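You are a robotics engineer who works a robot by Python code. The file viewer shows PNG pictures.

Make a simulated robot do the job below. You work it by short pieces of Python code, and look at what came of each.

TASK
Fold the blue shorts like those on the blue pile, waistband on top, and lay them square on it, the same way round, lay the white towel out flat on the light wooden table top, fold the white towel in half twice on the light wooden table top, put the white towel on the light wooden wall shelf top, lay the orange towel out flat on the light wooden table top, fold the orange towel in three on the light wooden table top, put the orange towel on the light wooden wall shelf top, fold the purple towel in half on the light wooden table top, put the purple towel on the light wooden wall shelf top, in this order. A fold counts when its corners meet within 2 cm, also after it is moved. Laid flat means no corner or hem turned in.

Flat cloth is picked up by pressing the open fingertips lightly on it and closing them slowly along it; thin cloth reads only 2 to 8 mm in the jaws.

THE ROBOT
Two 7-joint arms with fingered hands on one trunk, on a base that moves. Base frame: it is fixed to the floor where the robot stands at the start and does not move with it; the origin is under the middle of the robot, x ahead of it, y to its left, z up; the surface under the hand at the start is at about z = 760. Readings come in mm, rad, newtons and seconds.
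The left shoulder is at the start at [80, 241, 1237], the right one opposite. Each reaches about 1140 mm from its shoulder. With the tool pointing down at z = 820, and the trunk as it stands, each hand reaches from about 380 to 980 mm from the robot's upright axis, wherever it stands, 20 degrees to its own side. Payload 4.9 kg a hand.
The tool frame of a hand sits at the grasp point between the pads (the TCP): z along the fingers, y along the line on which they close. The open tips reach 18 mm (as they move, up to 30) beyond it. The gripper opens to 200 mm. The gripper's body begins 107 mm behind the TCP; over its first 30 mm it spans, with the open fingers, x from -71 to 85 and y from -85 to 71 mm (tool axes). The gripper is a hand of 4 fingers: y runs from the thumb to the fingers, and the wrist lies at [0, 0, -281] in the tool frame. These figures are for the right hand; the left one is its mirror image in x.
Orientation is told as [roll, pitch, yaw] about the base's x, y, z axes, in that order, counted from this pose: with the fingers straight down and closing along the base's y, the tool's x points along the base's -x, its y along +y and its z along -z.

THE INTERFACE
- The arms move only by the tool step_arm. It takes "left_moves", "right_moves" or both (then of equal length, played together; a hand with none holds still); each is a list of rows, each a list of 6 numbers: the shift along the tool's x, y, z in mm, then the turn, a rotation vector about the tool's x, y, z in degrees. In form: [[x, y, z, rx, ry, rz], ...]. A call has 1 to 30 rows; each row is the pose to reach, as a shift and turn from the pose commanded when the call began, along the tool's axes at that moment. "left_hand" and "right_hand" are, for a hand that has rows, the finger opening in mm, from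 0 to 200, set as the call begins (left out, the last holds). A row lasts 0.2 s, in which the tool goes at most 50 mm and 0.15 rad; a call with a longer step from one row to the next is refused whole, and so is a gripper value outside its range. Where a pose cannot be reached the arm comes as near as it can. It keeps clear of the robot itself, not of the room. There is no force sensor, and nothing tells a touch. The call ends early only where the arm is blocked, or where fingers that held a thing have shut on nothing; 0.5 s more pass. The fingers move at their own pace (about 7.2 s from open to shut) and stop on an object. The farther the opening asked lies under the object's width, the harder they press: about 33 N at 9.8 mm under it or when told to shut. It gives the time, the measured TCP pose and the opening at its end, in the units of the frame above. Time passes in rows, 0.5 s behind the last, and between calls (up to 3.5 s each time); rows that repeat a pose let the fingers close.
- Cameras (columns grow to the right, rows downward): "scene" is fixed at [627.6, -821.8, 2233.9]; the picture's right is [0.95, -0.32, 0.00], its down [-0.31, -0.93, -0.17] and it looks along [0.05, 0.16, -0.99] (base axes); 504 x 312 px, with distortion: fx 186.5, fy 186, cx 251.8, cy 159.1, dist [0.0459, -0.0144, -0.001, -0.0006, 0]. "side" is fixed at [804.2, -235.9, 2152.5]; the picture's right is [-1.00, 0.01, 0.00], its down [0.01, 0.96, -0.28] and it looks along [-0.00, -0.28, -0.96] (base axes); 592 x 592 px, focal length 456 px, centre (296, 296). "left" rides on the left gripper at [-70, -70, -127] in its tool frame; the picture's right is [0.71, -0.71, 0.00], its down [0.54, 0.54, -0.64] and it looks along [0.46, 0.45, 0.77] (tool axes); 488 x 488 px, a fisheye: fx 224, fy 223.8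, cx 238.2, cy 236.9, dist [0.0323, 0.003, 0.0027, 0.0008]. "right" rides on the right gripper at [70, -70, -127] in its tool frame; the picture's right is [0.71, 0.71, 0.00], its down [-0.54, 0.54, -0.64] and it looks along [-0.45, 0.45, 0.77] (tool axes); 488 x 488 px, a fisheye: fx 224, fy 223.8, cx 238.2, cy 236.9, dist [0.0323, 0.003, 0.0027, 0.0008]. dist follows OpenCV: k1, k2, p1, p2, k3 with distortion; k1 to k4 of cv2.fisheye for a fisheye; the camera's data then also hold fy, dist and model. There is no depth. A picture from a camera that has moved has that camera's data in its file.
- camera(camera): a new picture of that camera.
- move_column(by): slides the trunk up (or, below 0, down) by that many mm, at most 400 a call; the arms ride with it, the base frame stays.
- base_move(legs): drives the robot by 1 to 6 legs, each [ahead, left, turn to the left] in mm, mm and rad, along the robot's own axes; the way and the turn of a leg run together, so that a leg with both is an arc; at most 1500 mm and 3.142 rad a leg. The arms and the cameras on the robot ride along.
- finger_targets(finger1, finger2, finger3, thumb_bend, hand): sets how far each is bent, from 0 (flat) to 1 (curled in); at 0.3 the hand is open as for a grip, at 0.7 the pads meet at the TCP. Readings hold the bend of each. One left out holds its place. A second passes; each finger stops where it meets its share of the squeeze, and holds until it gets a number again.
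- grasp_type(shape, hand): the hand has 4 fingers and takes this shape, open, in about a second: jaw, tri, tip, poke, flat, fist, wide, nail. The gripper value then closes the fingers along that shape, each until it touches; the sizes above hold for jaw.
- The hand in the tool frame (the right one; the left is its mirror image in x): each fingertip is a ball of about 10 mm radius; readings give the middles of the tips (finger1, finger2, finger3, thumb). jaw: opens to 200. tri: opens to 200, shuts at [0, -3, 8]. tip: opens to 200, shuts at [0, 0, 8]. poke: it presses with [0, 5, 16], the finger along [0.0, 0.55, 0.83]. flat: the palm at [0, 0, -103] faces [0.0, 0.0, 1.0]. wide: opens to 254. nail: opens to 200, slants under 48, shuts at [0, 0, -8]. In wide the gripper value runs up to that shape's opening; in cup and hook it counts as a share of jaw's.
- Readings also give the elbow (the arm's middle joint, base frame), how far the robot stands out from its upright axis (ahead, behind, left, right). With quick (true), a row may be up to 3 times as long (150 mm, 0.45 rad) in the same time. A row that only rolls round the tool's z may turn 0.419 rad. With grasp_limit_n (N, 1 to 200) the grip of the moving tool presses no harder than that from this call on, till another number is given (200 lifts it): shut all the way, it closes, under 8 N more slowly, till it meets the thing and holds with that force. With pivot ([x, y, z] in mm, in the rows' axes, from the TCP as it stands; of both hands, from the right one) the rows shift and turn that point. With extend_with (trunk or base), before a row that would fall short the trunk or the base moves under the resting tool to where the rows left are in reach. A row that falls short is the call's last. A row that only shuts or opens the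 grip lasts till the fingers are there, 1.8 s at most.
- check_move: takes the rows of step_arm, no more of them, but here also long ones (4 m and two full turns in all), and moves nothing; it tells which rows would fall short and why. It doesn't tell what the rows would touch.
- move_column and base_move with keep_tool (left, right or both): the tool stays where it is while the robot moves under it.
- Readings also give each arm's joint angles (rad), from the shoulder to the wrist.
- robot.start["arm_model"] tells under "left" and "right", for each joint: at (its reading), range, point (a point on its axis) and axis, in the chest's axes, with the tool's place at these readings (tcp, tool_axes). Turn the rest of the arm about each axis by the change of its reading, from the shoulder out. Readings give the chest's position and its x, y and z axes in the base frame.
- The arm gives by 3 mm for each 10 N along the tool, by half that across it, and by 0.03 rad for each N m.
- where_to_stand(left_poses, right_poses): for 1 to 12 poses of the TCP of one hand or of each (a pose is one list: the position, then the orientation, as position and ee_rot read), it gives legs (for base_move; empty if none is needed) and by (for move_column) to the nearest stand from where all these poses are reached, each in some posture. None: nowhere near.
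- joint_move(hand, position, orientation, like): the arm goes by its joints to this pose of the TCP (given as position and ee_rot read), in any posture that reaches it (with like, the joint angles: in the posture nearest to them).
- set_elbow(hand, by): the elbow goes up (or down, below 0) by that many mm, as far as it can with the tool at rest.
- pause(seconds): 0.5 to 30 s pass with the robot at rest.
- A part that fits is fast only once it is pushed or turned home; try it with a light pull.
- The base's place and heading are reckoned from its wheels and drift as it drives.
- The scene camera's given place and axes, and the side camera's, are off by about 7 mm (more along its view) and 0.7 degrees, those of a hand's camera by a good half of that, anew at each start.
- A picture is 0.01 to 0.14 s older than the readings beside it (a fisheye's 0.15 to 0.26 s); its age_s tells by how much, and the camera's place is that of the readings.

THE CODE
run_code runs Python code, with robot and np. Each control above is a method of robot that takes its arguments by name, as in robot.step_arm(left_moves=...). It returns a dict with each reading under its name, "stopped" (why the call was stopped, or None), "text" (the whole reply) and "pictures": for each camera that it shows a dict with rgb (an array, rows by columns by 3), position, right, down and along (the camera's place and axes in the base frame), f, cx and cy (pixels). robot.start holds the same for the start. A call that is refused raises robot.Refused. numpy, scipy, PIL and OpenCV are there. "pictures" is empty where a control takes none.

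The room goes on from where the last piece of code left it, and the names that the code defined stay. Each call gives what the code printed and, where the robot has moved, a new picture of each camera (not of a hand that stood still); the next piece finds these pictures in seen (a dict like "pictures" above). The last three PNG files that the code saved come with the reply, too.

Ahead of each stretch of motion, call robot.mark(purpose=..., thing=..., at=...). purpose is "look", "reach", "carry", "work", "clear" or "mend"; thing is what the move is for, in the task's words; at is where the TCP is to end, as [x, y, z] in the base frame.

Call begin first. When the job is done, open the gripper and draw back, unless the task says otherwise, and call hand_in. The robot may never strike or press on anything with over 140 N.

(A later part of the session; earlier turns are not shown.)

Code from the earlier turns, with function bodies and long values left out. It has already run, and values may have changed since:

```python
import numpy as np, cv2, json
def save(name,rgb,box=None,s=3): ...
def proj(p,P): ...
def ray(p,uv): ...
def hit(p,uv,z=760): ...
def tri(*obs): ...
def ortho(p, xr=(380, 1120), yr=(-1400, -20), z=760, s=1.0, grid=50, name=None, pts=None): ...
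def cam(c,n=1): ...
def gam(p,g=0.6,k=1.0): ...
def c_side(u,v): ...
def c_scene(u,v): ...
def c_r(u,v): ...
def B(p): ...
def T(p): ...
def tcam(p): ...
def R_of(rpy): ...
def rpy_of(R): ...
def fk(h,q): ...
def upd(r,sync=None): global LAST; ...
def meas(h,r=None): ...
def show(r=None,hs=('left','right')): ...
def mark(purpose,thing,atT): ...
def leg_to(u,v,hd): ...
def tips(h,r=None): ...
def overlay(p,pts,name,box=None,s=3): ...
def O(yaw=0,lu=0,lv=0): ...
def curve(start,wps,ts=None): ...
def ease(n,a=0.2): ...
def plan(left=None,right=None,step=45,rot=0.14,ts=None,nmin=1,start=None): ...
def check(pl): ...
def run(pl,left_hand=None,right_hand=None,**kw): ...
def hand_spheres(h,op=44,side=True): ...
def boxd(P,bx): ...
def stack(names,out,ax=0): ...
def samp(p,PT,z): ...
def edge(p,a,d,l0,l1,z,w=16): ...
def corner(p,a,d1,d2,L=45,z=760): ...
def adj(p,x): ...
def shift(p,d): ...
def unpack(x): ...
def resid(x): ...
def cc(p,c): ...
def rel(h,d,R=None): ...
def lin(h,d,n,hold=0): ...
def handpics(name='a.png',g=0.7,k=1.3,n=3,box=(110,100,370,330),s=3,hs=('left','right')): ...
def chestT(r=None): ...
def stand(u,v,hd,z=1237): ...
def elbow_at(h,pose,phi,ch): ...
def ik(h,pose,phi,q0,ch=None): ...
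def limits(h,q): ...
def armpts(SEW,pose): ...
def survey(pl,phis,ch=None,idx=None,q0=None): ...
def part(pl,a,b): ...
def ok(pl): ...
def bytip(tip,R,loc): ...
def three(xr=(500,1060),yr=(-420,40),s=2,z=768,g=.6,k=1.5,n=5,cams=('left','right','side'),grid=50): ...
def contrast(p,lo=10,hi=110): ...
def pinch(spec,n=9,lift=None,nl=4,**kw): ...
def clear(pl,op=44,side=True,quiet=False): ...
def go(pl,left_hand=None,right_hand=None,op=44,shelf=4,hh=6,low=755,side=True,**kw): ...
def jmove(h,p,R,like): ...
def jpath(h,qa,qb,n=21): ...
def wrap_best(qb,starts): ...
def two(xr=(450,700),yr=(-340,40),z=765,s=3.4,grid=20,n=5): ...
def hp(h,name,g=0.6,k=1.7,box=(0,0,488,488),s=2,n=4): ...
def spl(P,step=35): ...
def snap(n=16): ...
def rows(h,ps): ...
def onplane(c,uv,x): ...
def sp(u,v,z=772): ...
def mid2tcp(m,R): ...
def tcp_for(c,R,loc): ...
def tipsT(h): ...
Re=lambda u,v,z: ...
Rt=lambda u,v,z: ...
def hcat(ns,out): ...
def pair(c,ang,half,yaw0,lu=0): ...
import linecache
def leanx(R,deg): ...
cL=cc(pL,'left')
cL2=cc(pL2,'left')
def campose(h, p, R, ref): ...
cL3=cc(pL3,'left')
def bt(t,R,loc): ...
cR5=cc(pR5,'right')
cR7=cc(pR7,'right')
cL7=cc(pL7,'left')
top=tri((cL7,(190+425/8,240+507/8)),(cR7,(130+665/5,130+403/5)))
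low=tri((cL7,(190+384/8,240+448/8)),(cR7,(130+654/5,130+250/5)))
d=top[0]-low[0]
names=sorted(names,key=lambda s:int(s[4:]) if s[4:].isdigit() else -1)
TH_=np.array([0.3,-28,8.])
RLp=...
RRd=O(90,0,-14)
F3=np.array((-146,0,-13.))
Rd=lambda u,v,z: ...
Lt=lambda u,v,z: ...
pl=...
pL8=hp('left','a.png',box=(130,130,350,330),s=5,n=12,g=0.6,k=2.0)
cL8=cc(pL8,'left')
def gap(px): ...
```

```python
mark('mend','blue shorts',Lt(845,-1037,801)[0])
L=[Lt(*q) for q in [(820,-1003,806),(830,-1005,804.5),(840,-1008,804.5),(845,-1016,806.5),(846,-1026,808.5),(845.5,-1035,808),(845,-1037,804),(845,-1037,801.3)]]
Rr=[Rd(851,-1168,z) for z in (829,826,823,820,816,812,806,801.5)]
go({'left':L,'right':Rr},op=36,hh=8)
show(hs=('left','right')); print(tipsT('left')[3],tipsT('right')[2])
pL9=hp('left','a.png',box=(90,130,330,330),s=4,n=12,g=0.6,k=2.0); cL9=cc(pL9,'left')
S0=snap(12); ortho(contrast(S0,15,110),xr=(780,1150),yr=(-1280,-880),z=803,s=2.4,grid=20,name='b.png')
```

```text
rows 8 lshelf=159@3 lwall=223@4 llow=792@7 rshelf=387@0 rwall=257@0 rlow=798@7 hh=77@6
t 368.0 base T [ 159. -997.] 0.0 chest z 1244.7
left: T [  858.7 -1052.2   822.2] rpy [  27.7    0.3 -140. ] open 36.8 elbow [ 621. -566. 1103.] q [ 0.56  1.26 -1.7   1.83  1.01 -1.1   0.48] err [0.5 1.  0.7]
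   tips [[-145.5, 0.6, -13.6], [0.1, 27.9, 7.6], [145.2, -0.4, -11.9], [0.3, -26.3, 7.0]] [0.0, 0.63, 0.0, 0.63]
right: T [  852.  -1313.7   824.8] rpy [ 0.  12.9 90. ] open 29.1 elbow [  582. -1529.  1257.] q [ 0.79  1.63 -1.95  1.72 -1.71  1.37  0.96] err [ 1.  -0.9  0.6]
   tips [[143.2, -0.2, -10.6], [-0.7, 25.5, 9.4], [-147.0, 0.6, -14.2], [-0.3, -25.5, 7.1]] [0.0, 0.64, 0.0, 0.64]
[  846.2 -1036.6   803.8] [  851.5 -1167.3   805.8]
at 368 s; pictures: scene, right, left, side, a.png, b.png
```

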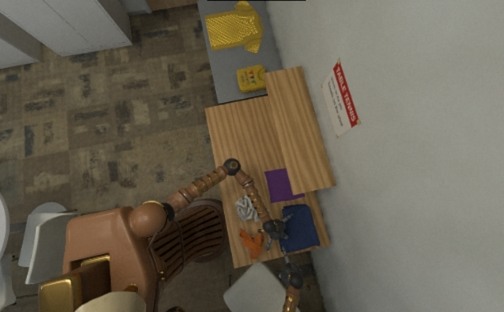

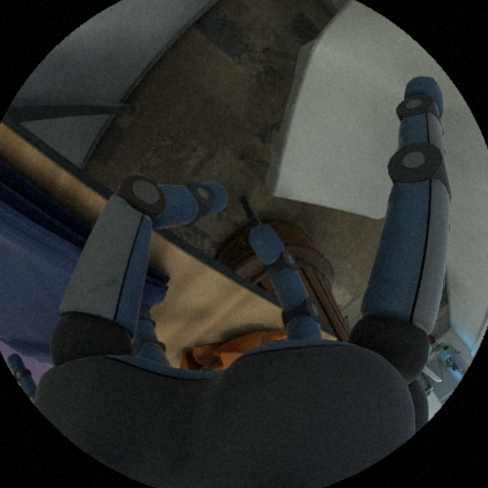

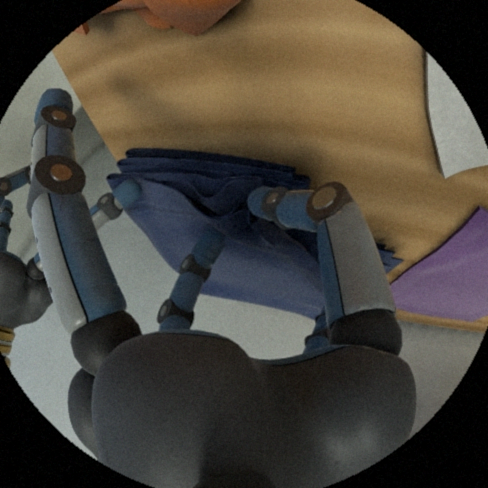

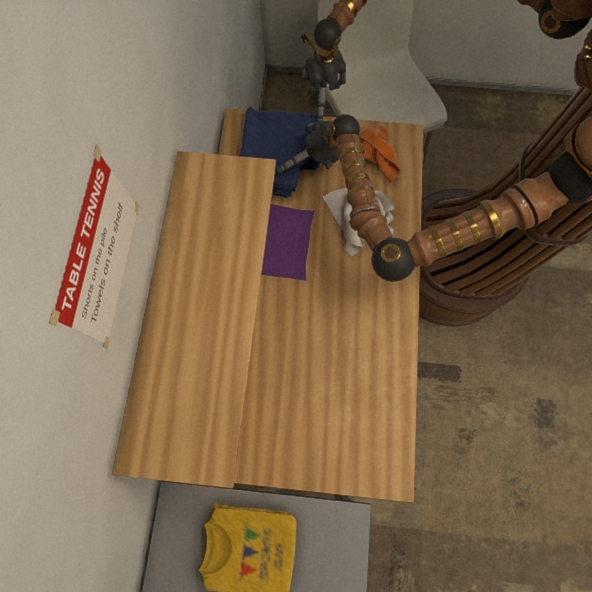

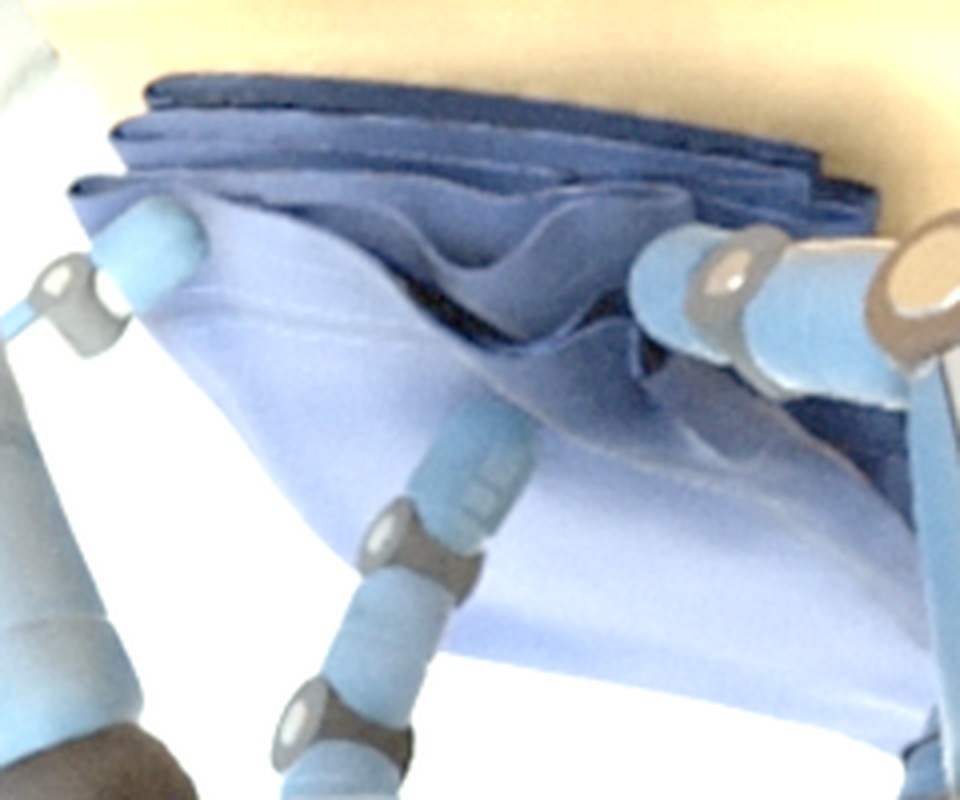

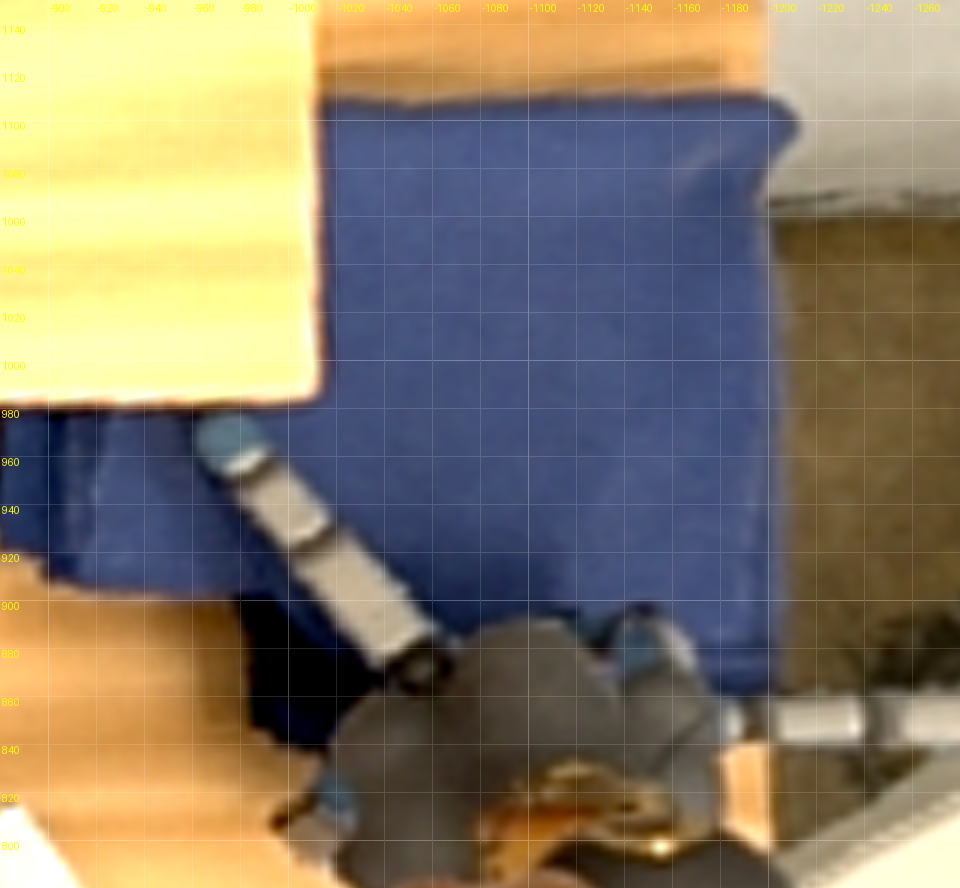

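```python
def gap(c,uv,us=(830,836)):
    d=ray(c,uv); P=c['position']
    return [(P+d*(u-P[0])/d[0]).round(1) for u in us]
for px in ((690,195),(620,187),(560,205),(520,245),(475,268),(430,250),(390,210),(300,205),(170,180),(72,190),(112,132),(148,92),(810,180),(822,155),(570,182),(490,192),(400,172)): print(px,gap(cL9,(90+px[0]/4,130+px[1]/4),(830,836,842)))
print('top')
for px in ((635,345),(620,315),(570,335),(510,355),(440,320),(380,265),(300,220),(200,200)): print(px,gap(cL9,(90+px[0]/4,130+px[1]/4),(838,846)))
pp=hp('left','a.png',box=(150,150,290,260),s=8,n=20,g=0.6,k=2.4)
```

```text
(690, 195) [array([  830. , -1038.6,   796.5]), array([  836. , -1040.5,   790.5]), array([  842. , -1042.4,   784.4])]
(620, 187) [array([  830. , -1051.2,   796.9]), array([  836. , -1053.8,   790.9]), array([  842. , -1056.5,   784.9])]
(560, 205) [array([  830. , -1060.2,   803.3]), array([  836. , -1063.4,   797.6]), array([  842. , -1066.5,   792. ])]
(520, 245) [array([  830. , -1063.7,   813.8]), array([  836. , -1067.1,   808.7]), array([  842. , -1070.4,   803.6])]
(475, 268) [array([  830. , -1069.5,   820.2]), array([  836. , -1073.1,   815.5]), array([  842. , -1076.8,   810.8])]
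(430, 250) [array([  830. , -1079.4,   817.8]), array([  836. , -1083.6,   812.9]), array([  842. , -1087.8,   808.1])]
(390, 210) [array([  830. , -1091.8,   809.7]), array([  836. , -1096.7,   804.4]), array([  842. , -1101.6,   799.1])]
(300, 205) [array([  830., -1112.,   811.]), array([  836. , -1118. ,   805.8]), array([  842. , -1124. ,   800.6])]
(170, 180) [array([  830. , -1150.8,   807.6]), array([  836. , -1159. ,   802.2]), array([  842. , -1167.1,   796.8])]
(72, 190) [array([  830. , -1180.4,   813.1]), array([  836. , -1190.2,   808. ]), array([  842. , -1200.1,   802.8])]
(112, 132) [array([  830. , -1183.3,   793.2]), array([  836. , -1193.3,   786.9]), array([  842. , -1203.3,   780.7])]
(148, 92) [array([  830. , -1182.8,   777.9]), array([  836. , -1192.8,   770.9]), array([  842. , -1202.8,   763.8])]
(810, 180) [array([  830. , -1019. ,   788.2]), array([  836. , -1019.9,   781.7]), array([  842. , -1020.8,   775.2])]
(822, 155) [array([  830. , -1018.1,   781.1]), array([  836. , -1018.9,   774.2]), array([  842. , -1019.7,   767.3])]
(570, 182) [array([  830. , -1060.5,   797.3]), array([  836. , -1063.7,   791.3]), array([  842. , -1066.8,   785.3])]
(490, 192) [array([  830. , -1074.3,   802.3]), array([  836. , -1078.2,   796.6]), array([  842. , -1082.2,   790.8])]
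(400, 172) [array([  830. , -1094.8,   799.6]), array([  836. , -1099.9,   793.8]), array([  842. , -1104.9,   787.9])]
top
(635, 345) [array([  838. , -1040.8,   824.3]), array([  846. , -1043.4,   818.7])]
(620, 315) [array([  838. , -1045.1,   818.8]), array([  846. , -1048. ,   812.9])]
(570, 335) [array([  838. , -1052. ,   824.7]), array([  846. , -1055.4,   819.2])]
(510, 355) [array([  838. , -1060.5,   830.9]), array([  846. , -1064.4,   825.8])]
(440, 320) [array([  838. , -1075.8,   826.5]), array([  846. , -1080.8,   821.1])]
(380, 265) [array([  838. , -1093.3,   816.6]), array([  846. , -1099.5,   810.5])]
(300, 220) [array([  838. , -1117.5,   808.1]), array([  846. , -1125.4,   801.4])]
(200, 200) [array([  838. , -1147.8,   805.7]), array([  846. , -1157.8,   798.8])]
at 368 s; pictures: a.png
```

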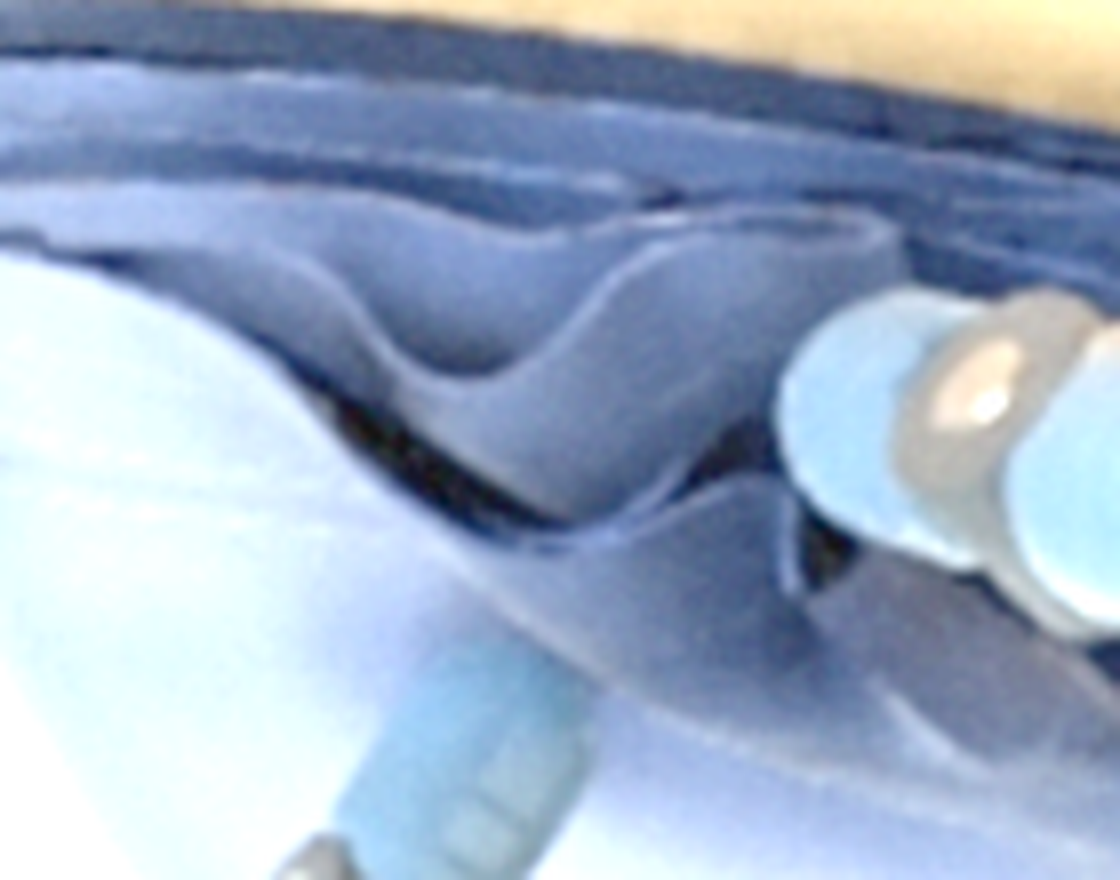

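```python
mark('mend','blue shorts',Lt(843,-1038,815)[0])
go({'left':[Lt(*q) for q in [(845,-1036,804),(844.5,-1034,808),(844,-1035,812),(843,-1037,815)]]},op=36,hh=8)
pL9=hp('left','a.png',box=(150,150,290,260),s=8,n=20,g=0.6,k=2.4); cL9=cc(pL9,'left')
print(tipsT('left')[3])
for nm,q in (('top',(837,-1008.4,820)),('low',(830,-1027,793)),('low2',(830,-1038.6,796.5))):
    print(nm,((proj(cL9,np.array(q,float))-[150,150])*8).round())
```

```text
rows 4 lshelf=170@1 lwall=224@0 llow=795@0 hh=79@0
[  843.7 -1037.6   813.2]
top [1233.  463.]
low [1081.  155.]
low2 [949. 162.]
at 369 s; pictures: scene, left, side, a.png
```

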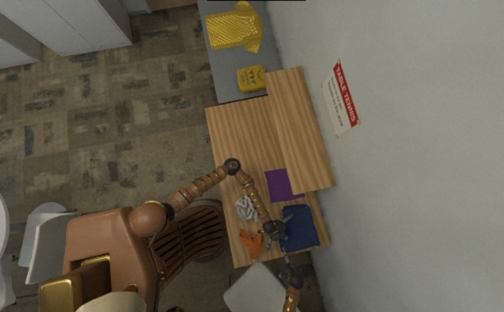

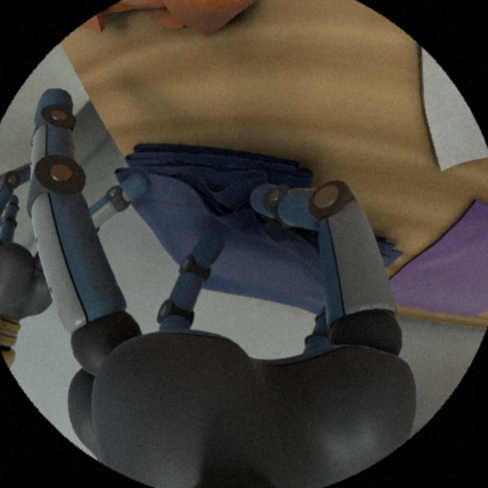

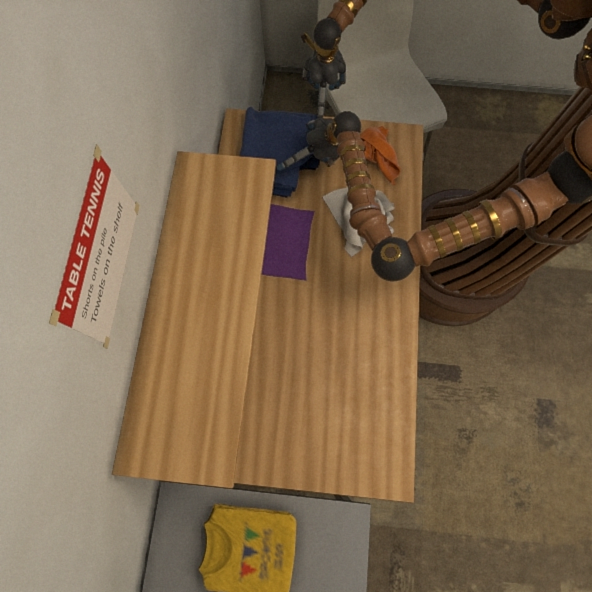

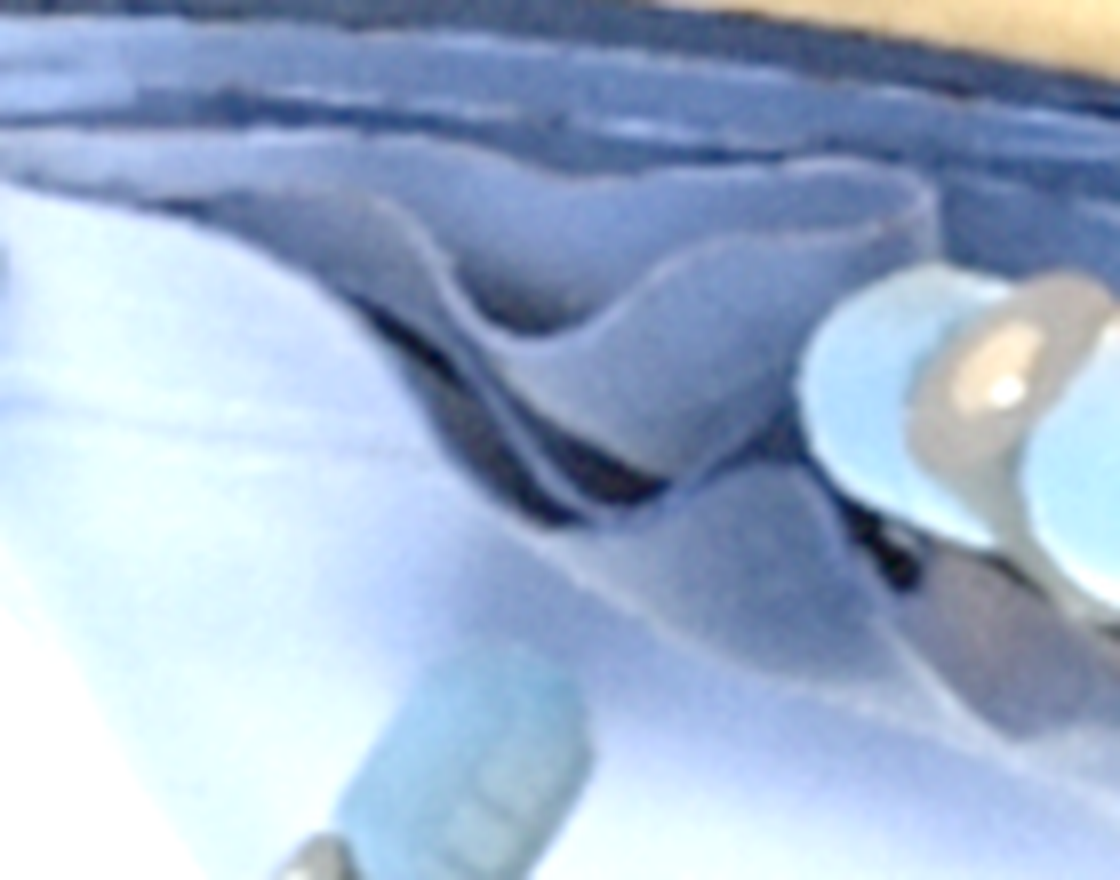

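```python
mark('mend','blue shorts',Lt(841.5,-1029,801.5)[0])
go({'left':[Lt(*q) for q in [(842,-1045,816),(841.5,-1051,814),(841.5,-1052,808),(841.5,-1052,802),(841.5,-1051,801.5),(841.5,-1046,801.5),(841.5,-1040,801.5),(841.5,-1034,801.5),(841.5,-1030,801.5)]]},op=36,hh=8)
pL9=hp('left','a.png',box=(150,150,290,260),s=8,n=20,g=0.6,k=2.4); cL9=cc(pL9,'left')
print(tipsT('left')[3],tipsT('right')[2])
for nm,q in (('top',(837,-1008.4,820)),('low',(830,-1027,793)),('low2',(830,-1038.6,796.5))):
    print(nm,((proj(cL9,np.array(q,float))-[150,150])*8).round())
save('b.png',gam(pL9,.6,2.0)['rgb'],(90,130,330,330),4)
```

```text
rows 9 lshelf=170@8 lwall=227@0 llow=792@4 hh=62@3
[  842.3 -1033.2   804.7] [  852.3 -1168.5   806. ]
top [1150.  570.]
low [1004.  242.]
low2 [867. 249.]
at 372 s; pictures: scene, left, side, a.png, b.png
```

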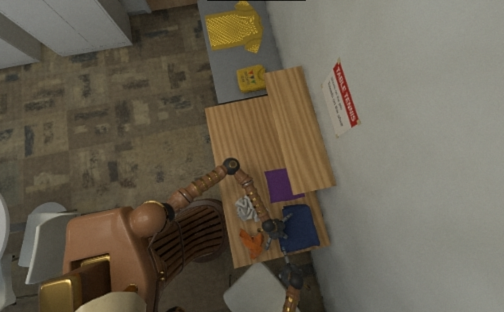

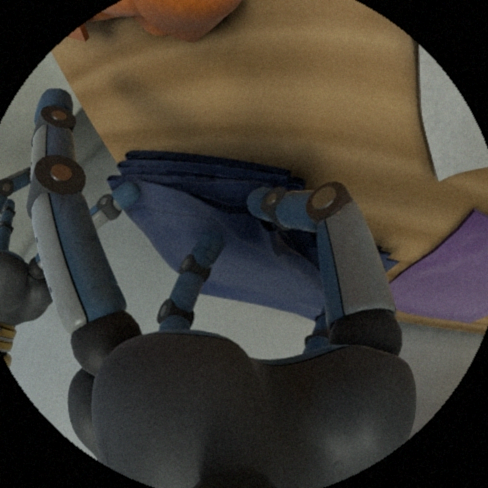

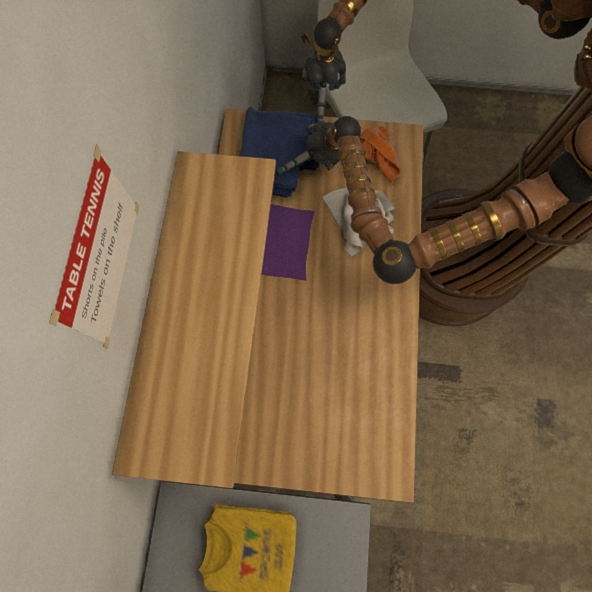

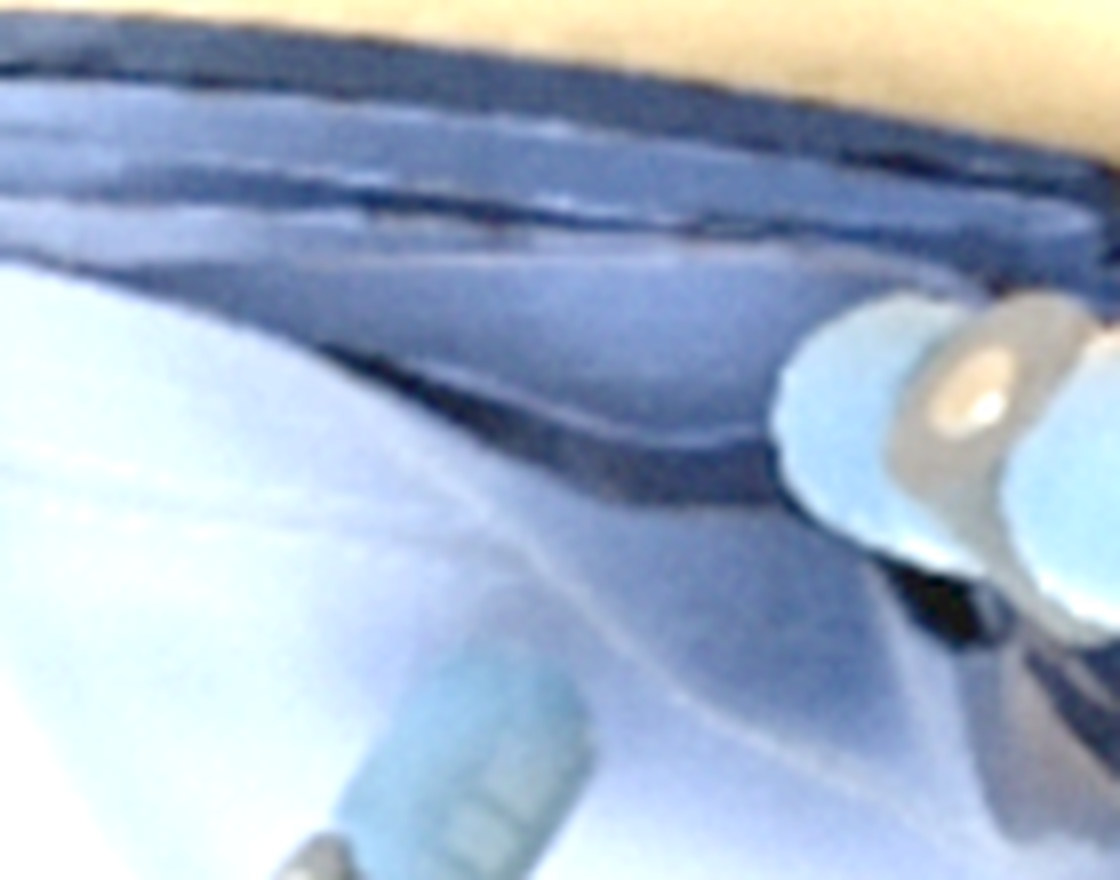

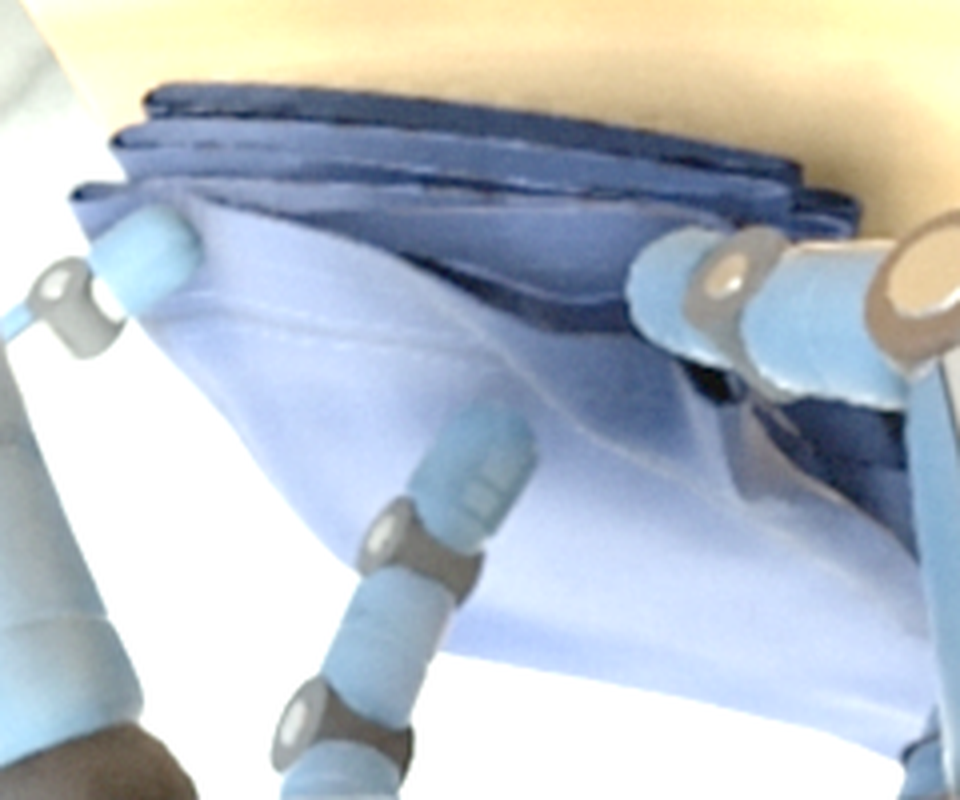

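```python
mark('mend','blue shorts',Rd(850,-1191,801.5)[0])
ds=(1,4,8,12,16,20,23)
go({'right':[Rd(851-d*0.05,-1168-d,801.5) for d in ds],'left':[Lt(841.5,-1029,800.7)]*7},op=36,hh=8)
pL9=hp('left','a.png',box=(150,150,290,260),s=8,n=20,g=0.6,k=2.4); cL9=cc(pL9,'left')
print(tipsT('left')[3],tipsT('right')[2])
save('b.png',gam(pL9,.6,2.0)['rgb'],(90,130,330,330),4)
S1=snap(12); ortho(contrast(S1,15,110),xr=(780,1150),yr=(-1280,-880),z=803,s=2.4,grid=20,name='c.png')
```

```text
rows 7 lshelf=170@0 lwall=227@0 llow=791@0 rshelf=388@0 rwall=257@0 rlow=798@6 hh=85@0
[  842.1 -1031.7   804.3] [  850.8 -1191.4   804.5]
at 373 s; pictures: scene, right, side, a.png, b.png, c.png
```

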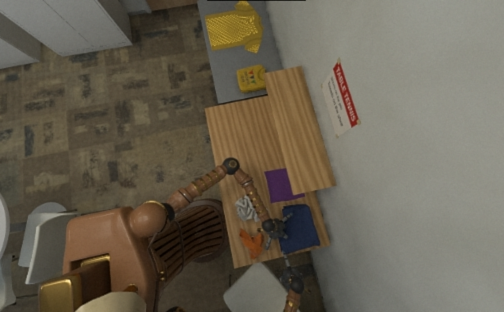

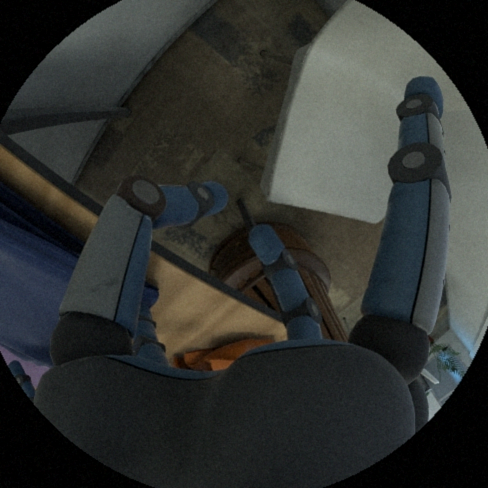

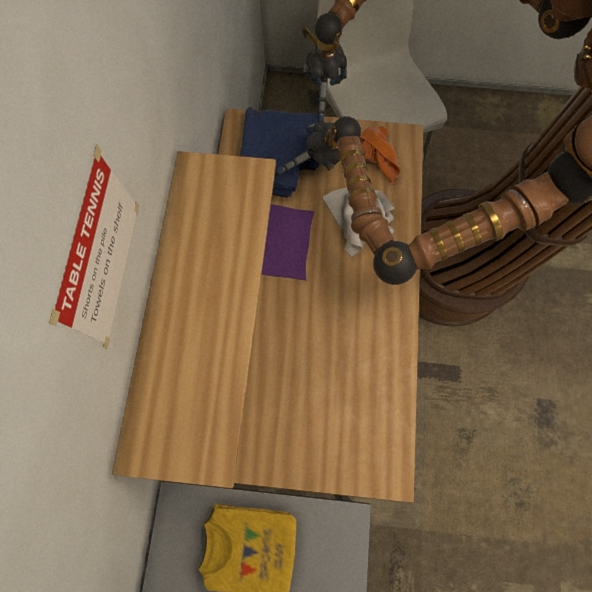

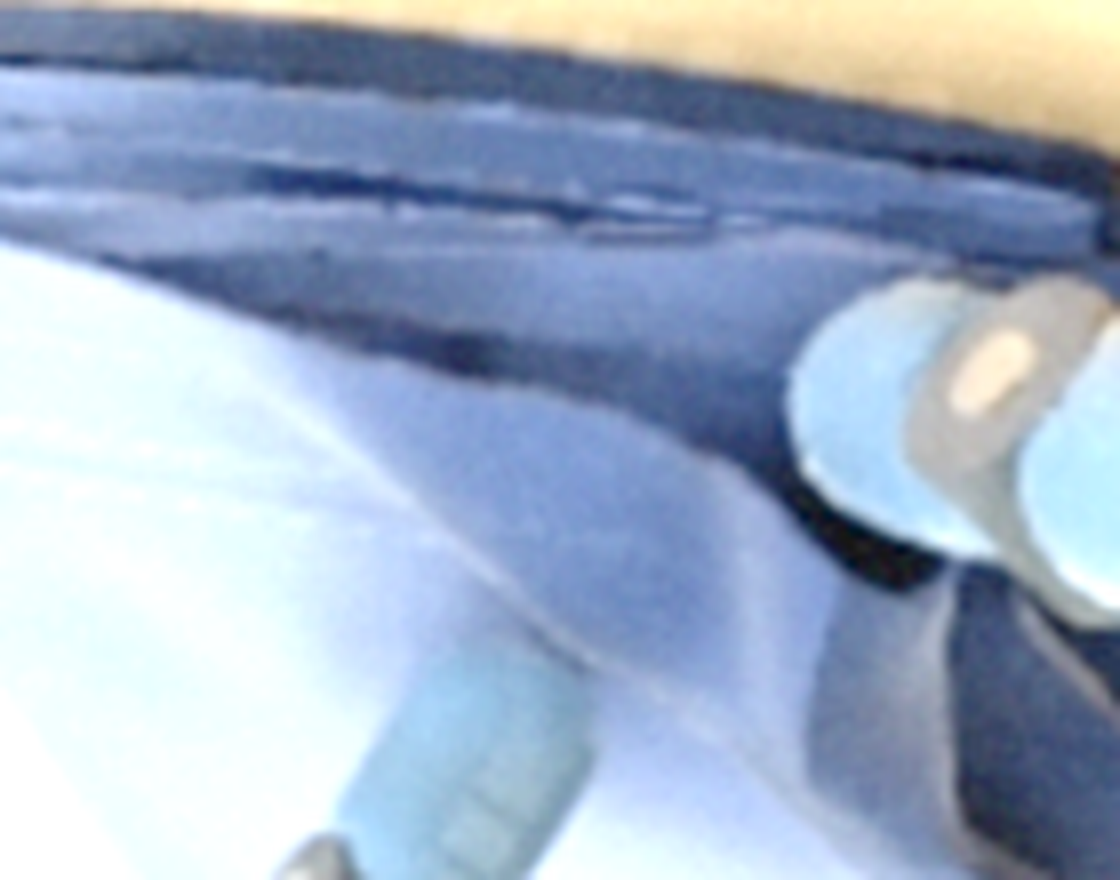

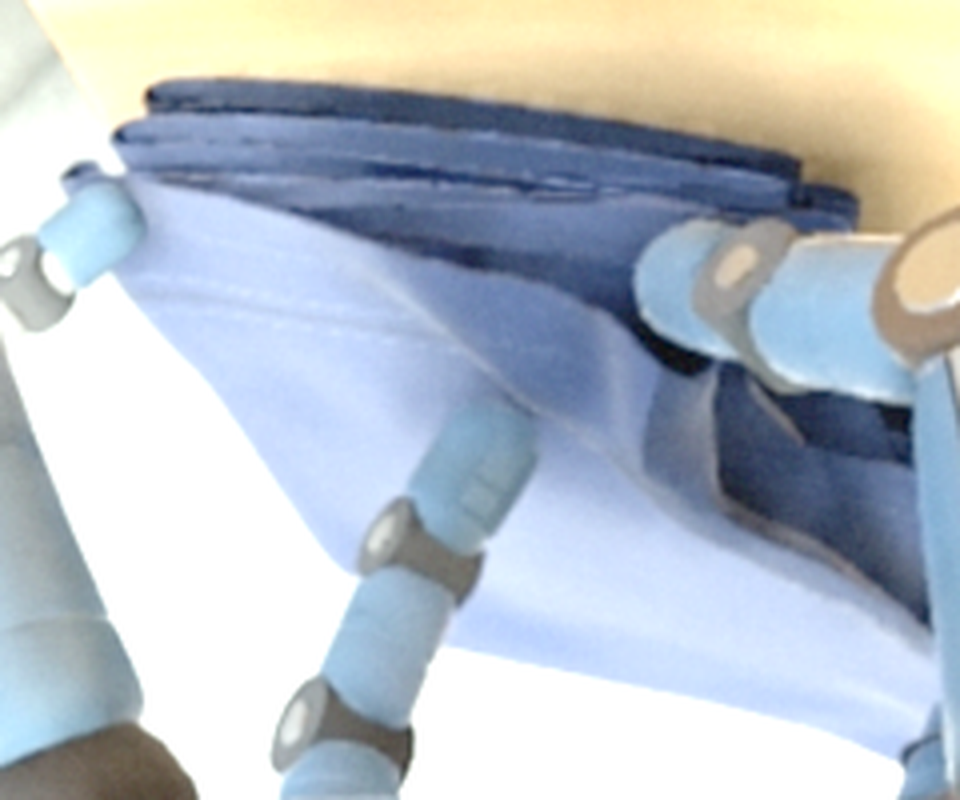

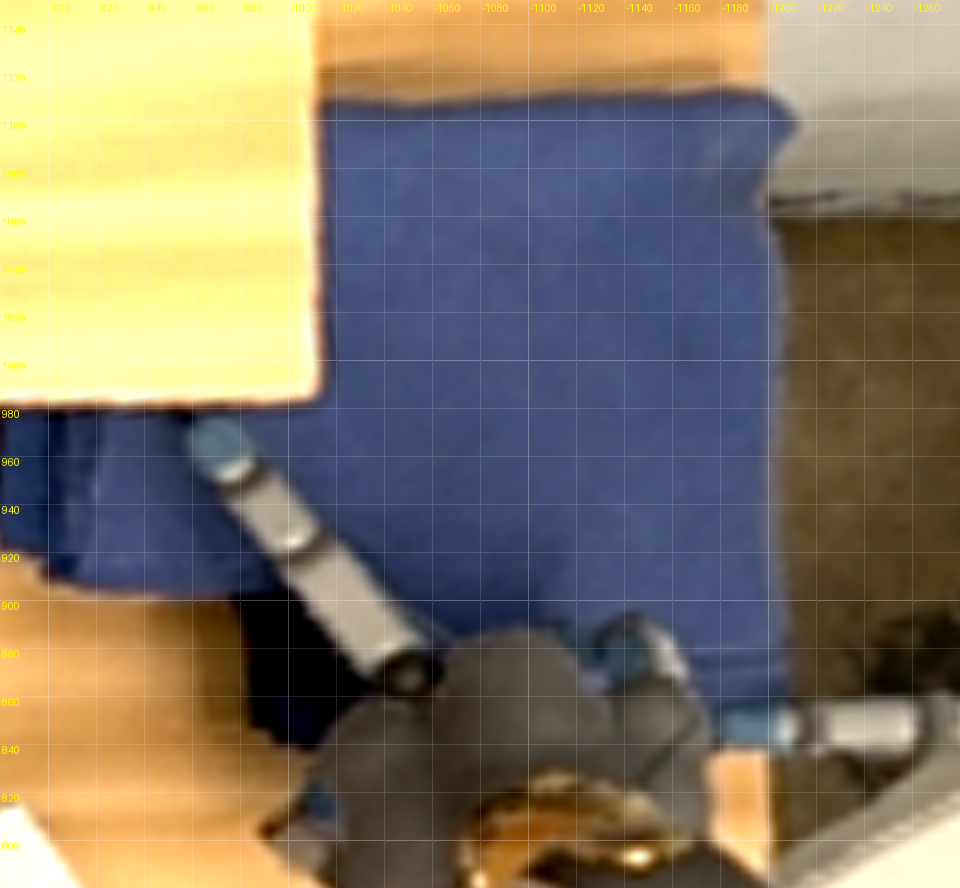

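```python
mark('clear','blue shorts',Lt(806,-1006,816)[0])
L=[Lt(*q) for q in [(841.5,-1030,805),(841,-1030,809),(835,-1026,811),(825,-1019,812),(814,-1011,814),(806,-1006,816),(805,-1005,817),(804,-1004,818)]]
Rr=[Rd(850,-1191,z) for z in (801.5,801.5,801.5,801.5,805,813,826,838)]
go({'left':L,'right':Rr},op=36,hh=8)
pL9=hp('left','a.png',box=(150,160,290,270),s=8,n=20,g=0.6,k=2.4); cL9=cc(pL9,'left')
print(tipsT('left')[3],tipsT('right')[2])
for nm,q in (('top',(837,-1008.4,820)),('low',(830,-1027,793))):
    print(nm,((proj(cL9,np.array(q,float))-[150,160])*8).round())
save('b.png',gam(pL9,.6,2.0)['rgb'],(90,130,330,330),4)
```

```text
rows 8 lshelf=170@0 lwall=227@0 llow=796@0 rshelf=410@6 rwall=258@0 rlow=798@3 hh=106@0
[  804.7 -1005.    816.2] [  850.8 -1194.4   836.6]
top [886. 536.]
low [789. 277.]
at 376 s; pictures: scene, right, left, side, a.png, b.png
```

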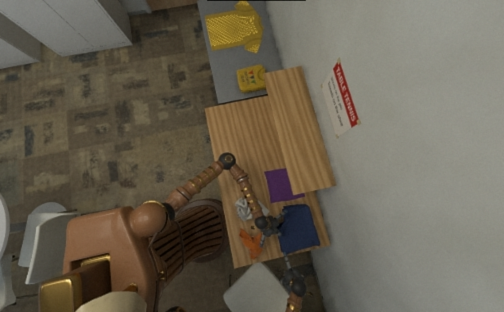

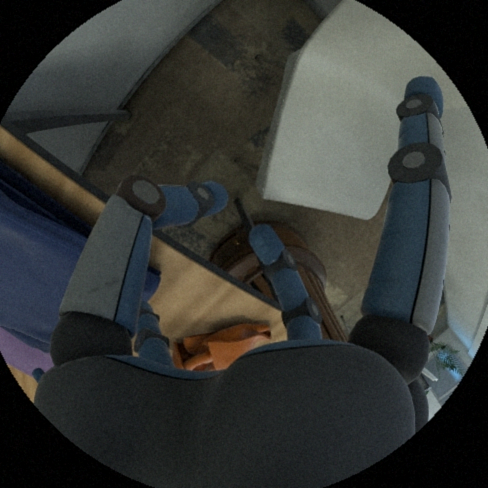

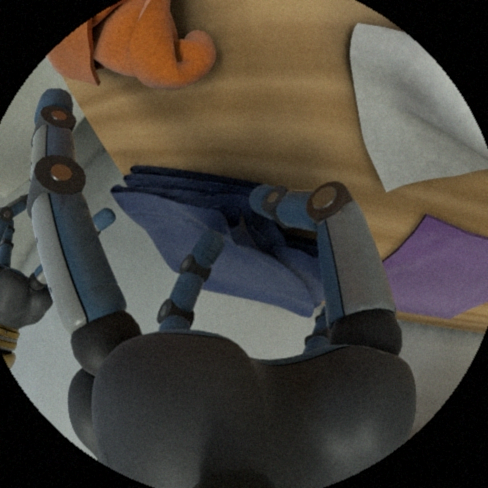

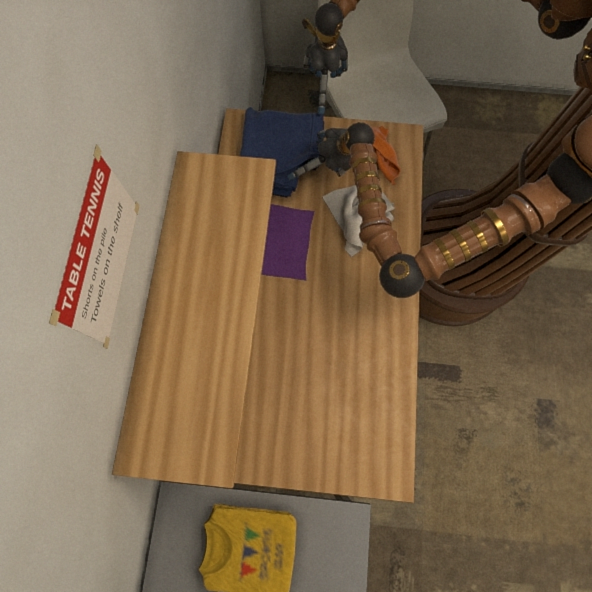

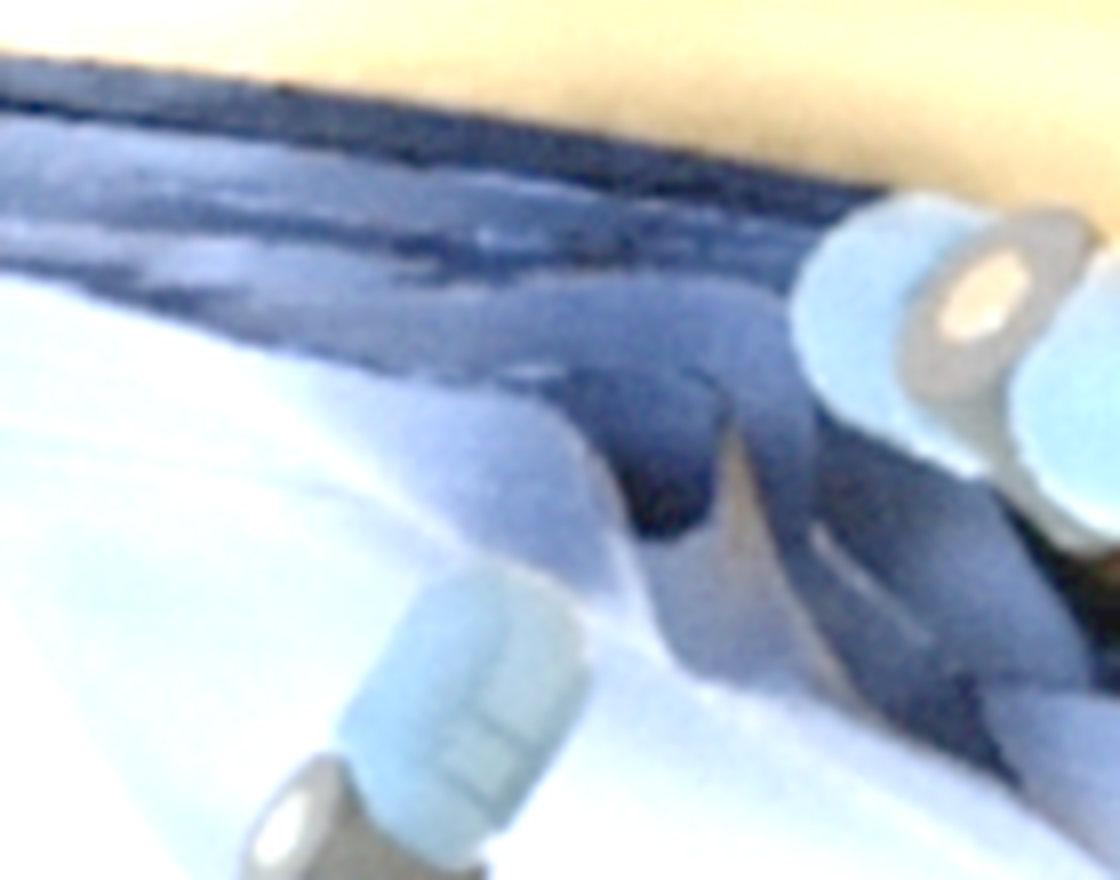

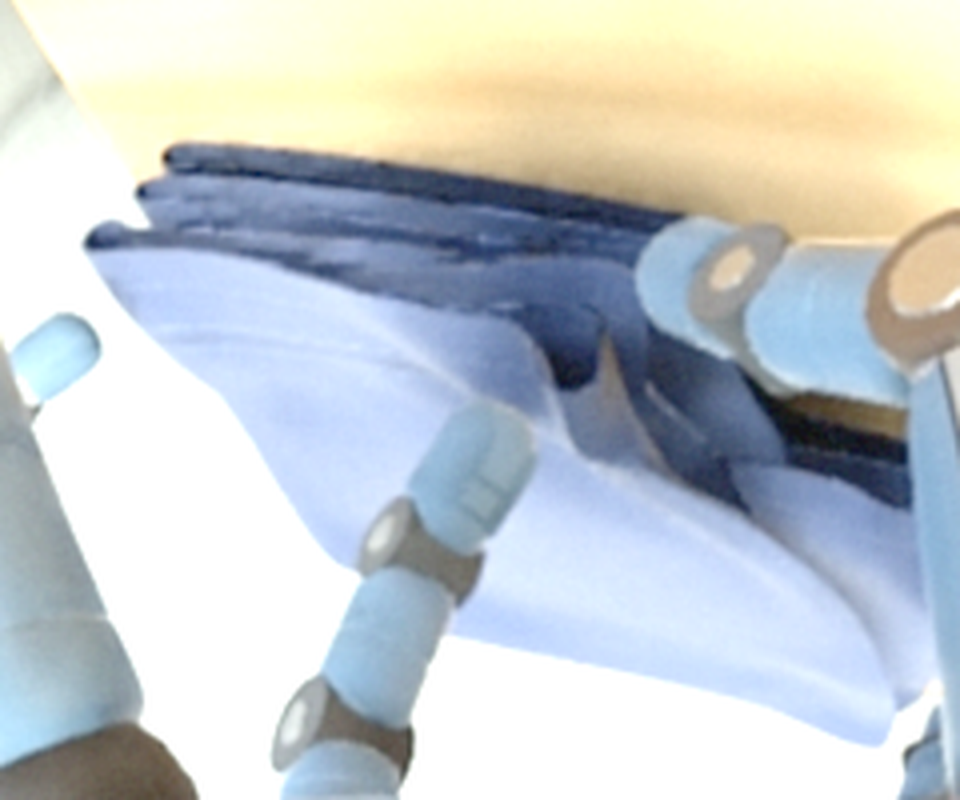

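```python
for px in ((735,420),(715,380),(660,540),(590,440),(790,300),(810,420)): print(px,gap(cL9,(150+px[0]/8,160+px[1]/8),(828,834,840,846)))
cF=cL9
for c_,nm in ((cL3,'a.png'),(cR7,'b.png')):
    ortho(gam(c_,.8,1.2),xr=(520,860),yr=(-1000,-660),z=775,s=2.8,grid=50,name=nm)
```

```text
(735, 420) [array([  828. , -1025.6,   815.4]), array([  834. , -1027.9,   811.1]), array([  840. , -1030.1,   806.9]), array([  846. , -1032.3,   802.6])]
(715, 380) [array([  828. , -1029.5,   810.7]), array([  834. , -1031.9,   806.3]), array([  840. , -1034.3,   801.8]), array([  846. , -1036.6,   797.3])]
(660, 540) [array([  828. , -1028.2,   831.7]), array([  834. , -1030.5,   828.1]), array([  840. , -1032.8,   824.5]), array([  846. , -1035.2,   820.9])]
(590, 440) [array([  828. , -1039.9,   821.4]), array([  834. , -1042.7,   817.4]), array([  840. , -1045.5,   813.3]), array([  846. , -1048.3,   809.3])]
(790, 300) [array([  828. , -1025.1,   798. ]), array([  834. , -1027.3,   793. ]), array([  840. , -1029.5,   788.1]), array([  846. , -1031.7,   783.1])]
(810, 420) [array([  828. , -1017.9,   813.6]), array([  834. , -1019.9,   809.3]), array([  840. , -1021.8,   804.9]), array([  846. , -1023.7,   800.6])]
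at 376 s; pictures: a.png, b.png
```

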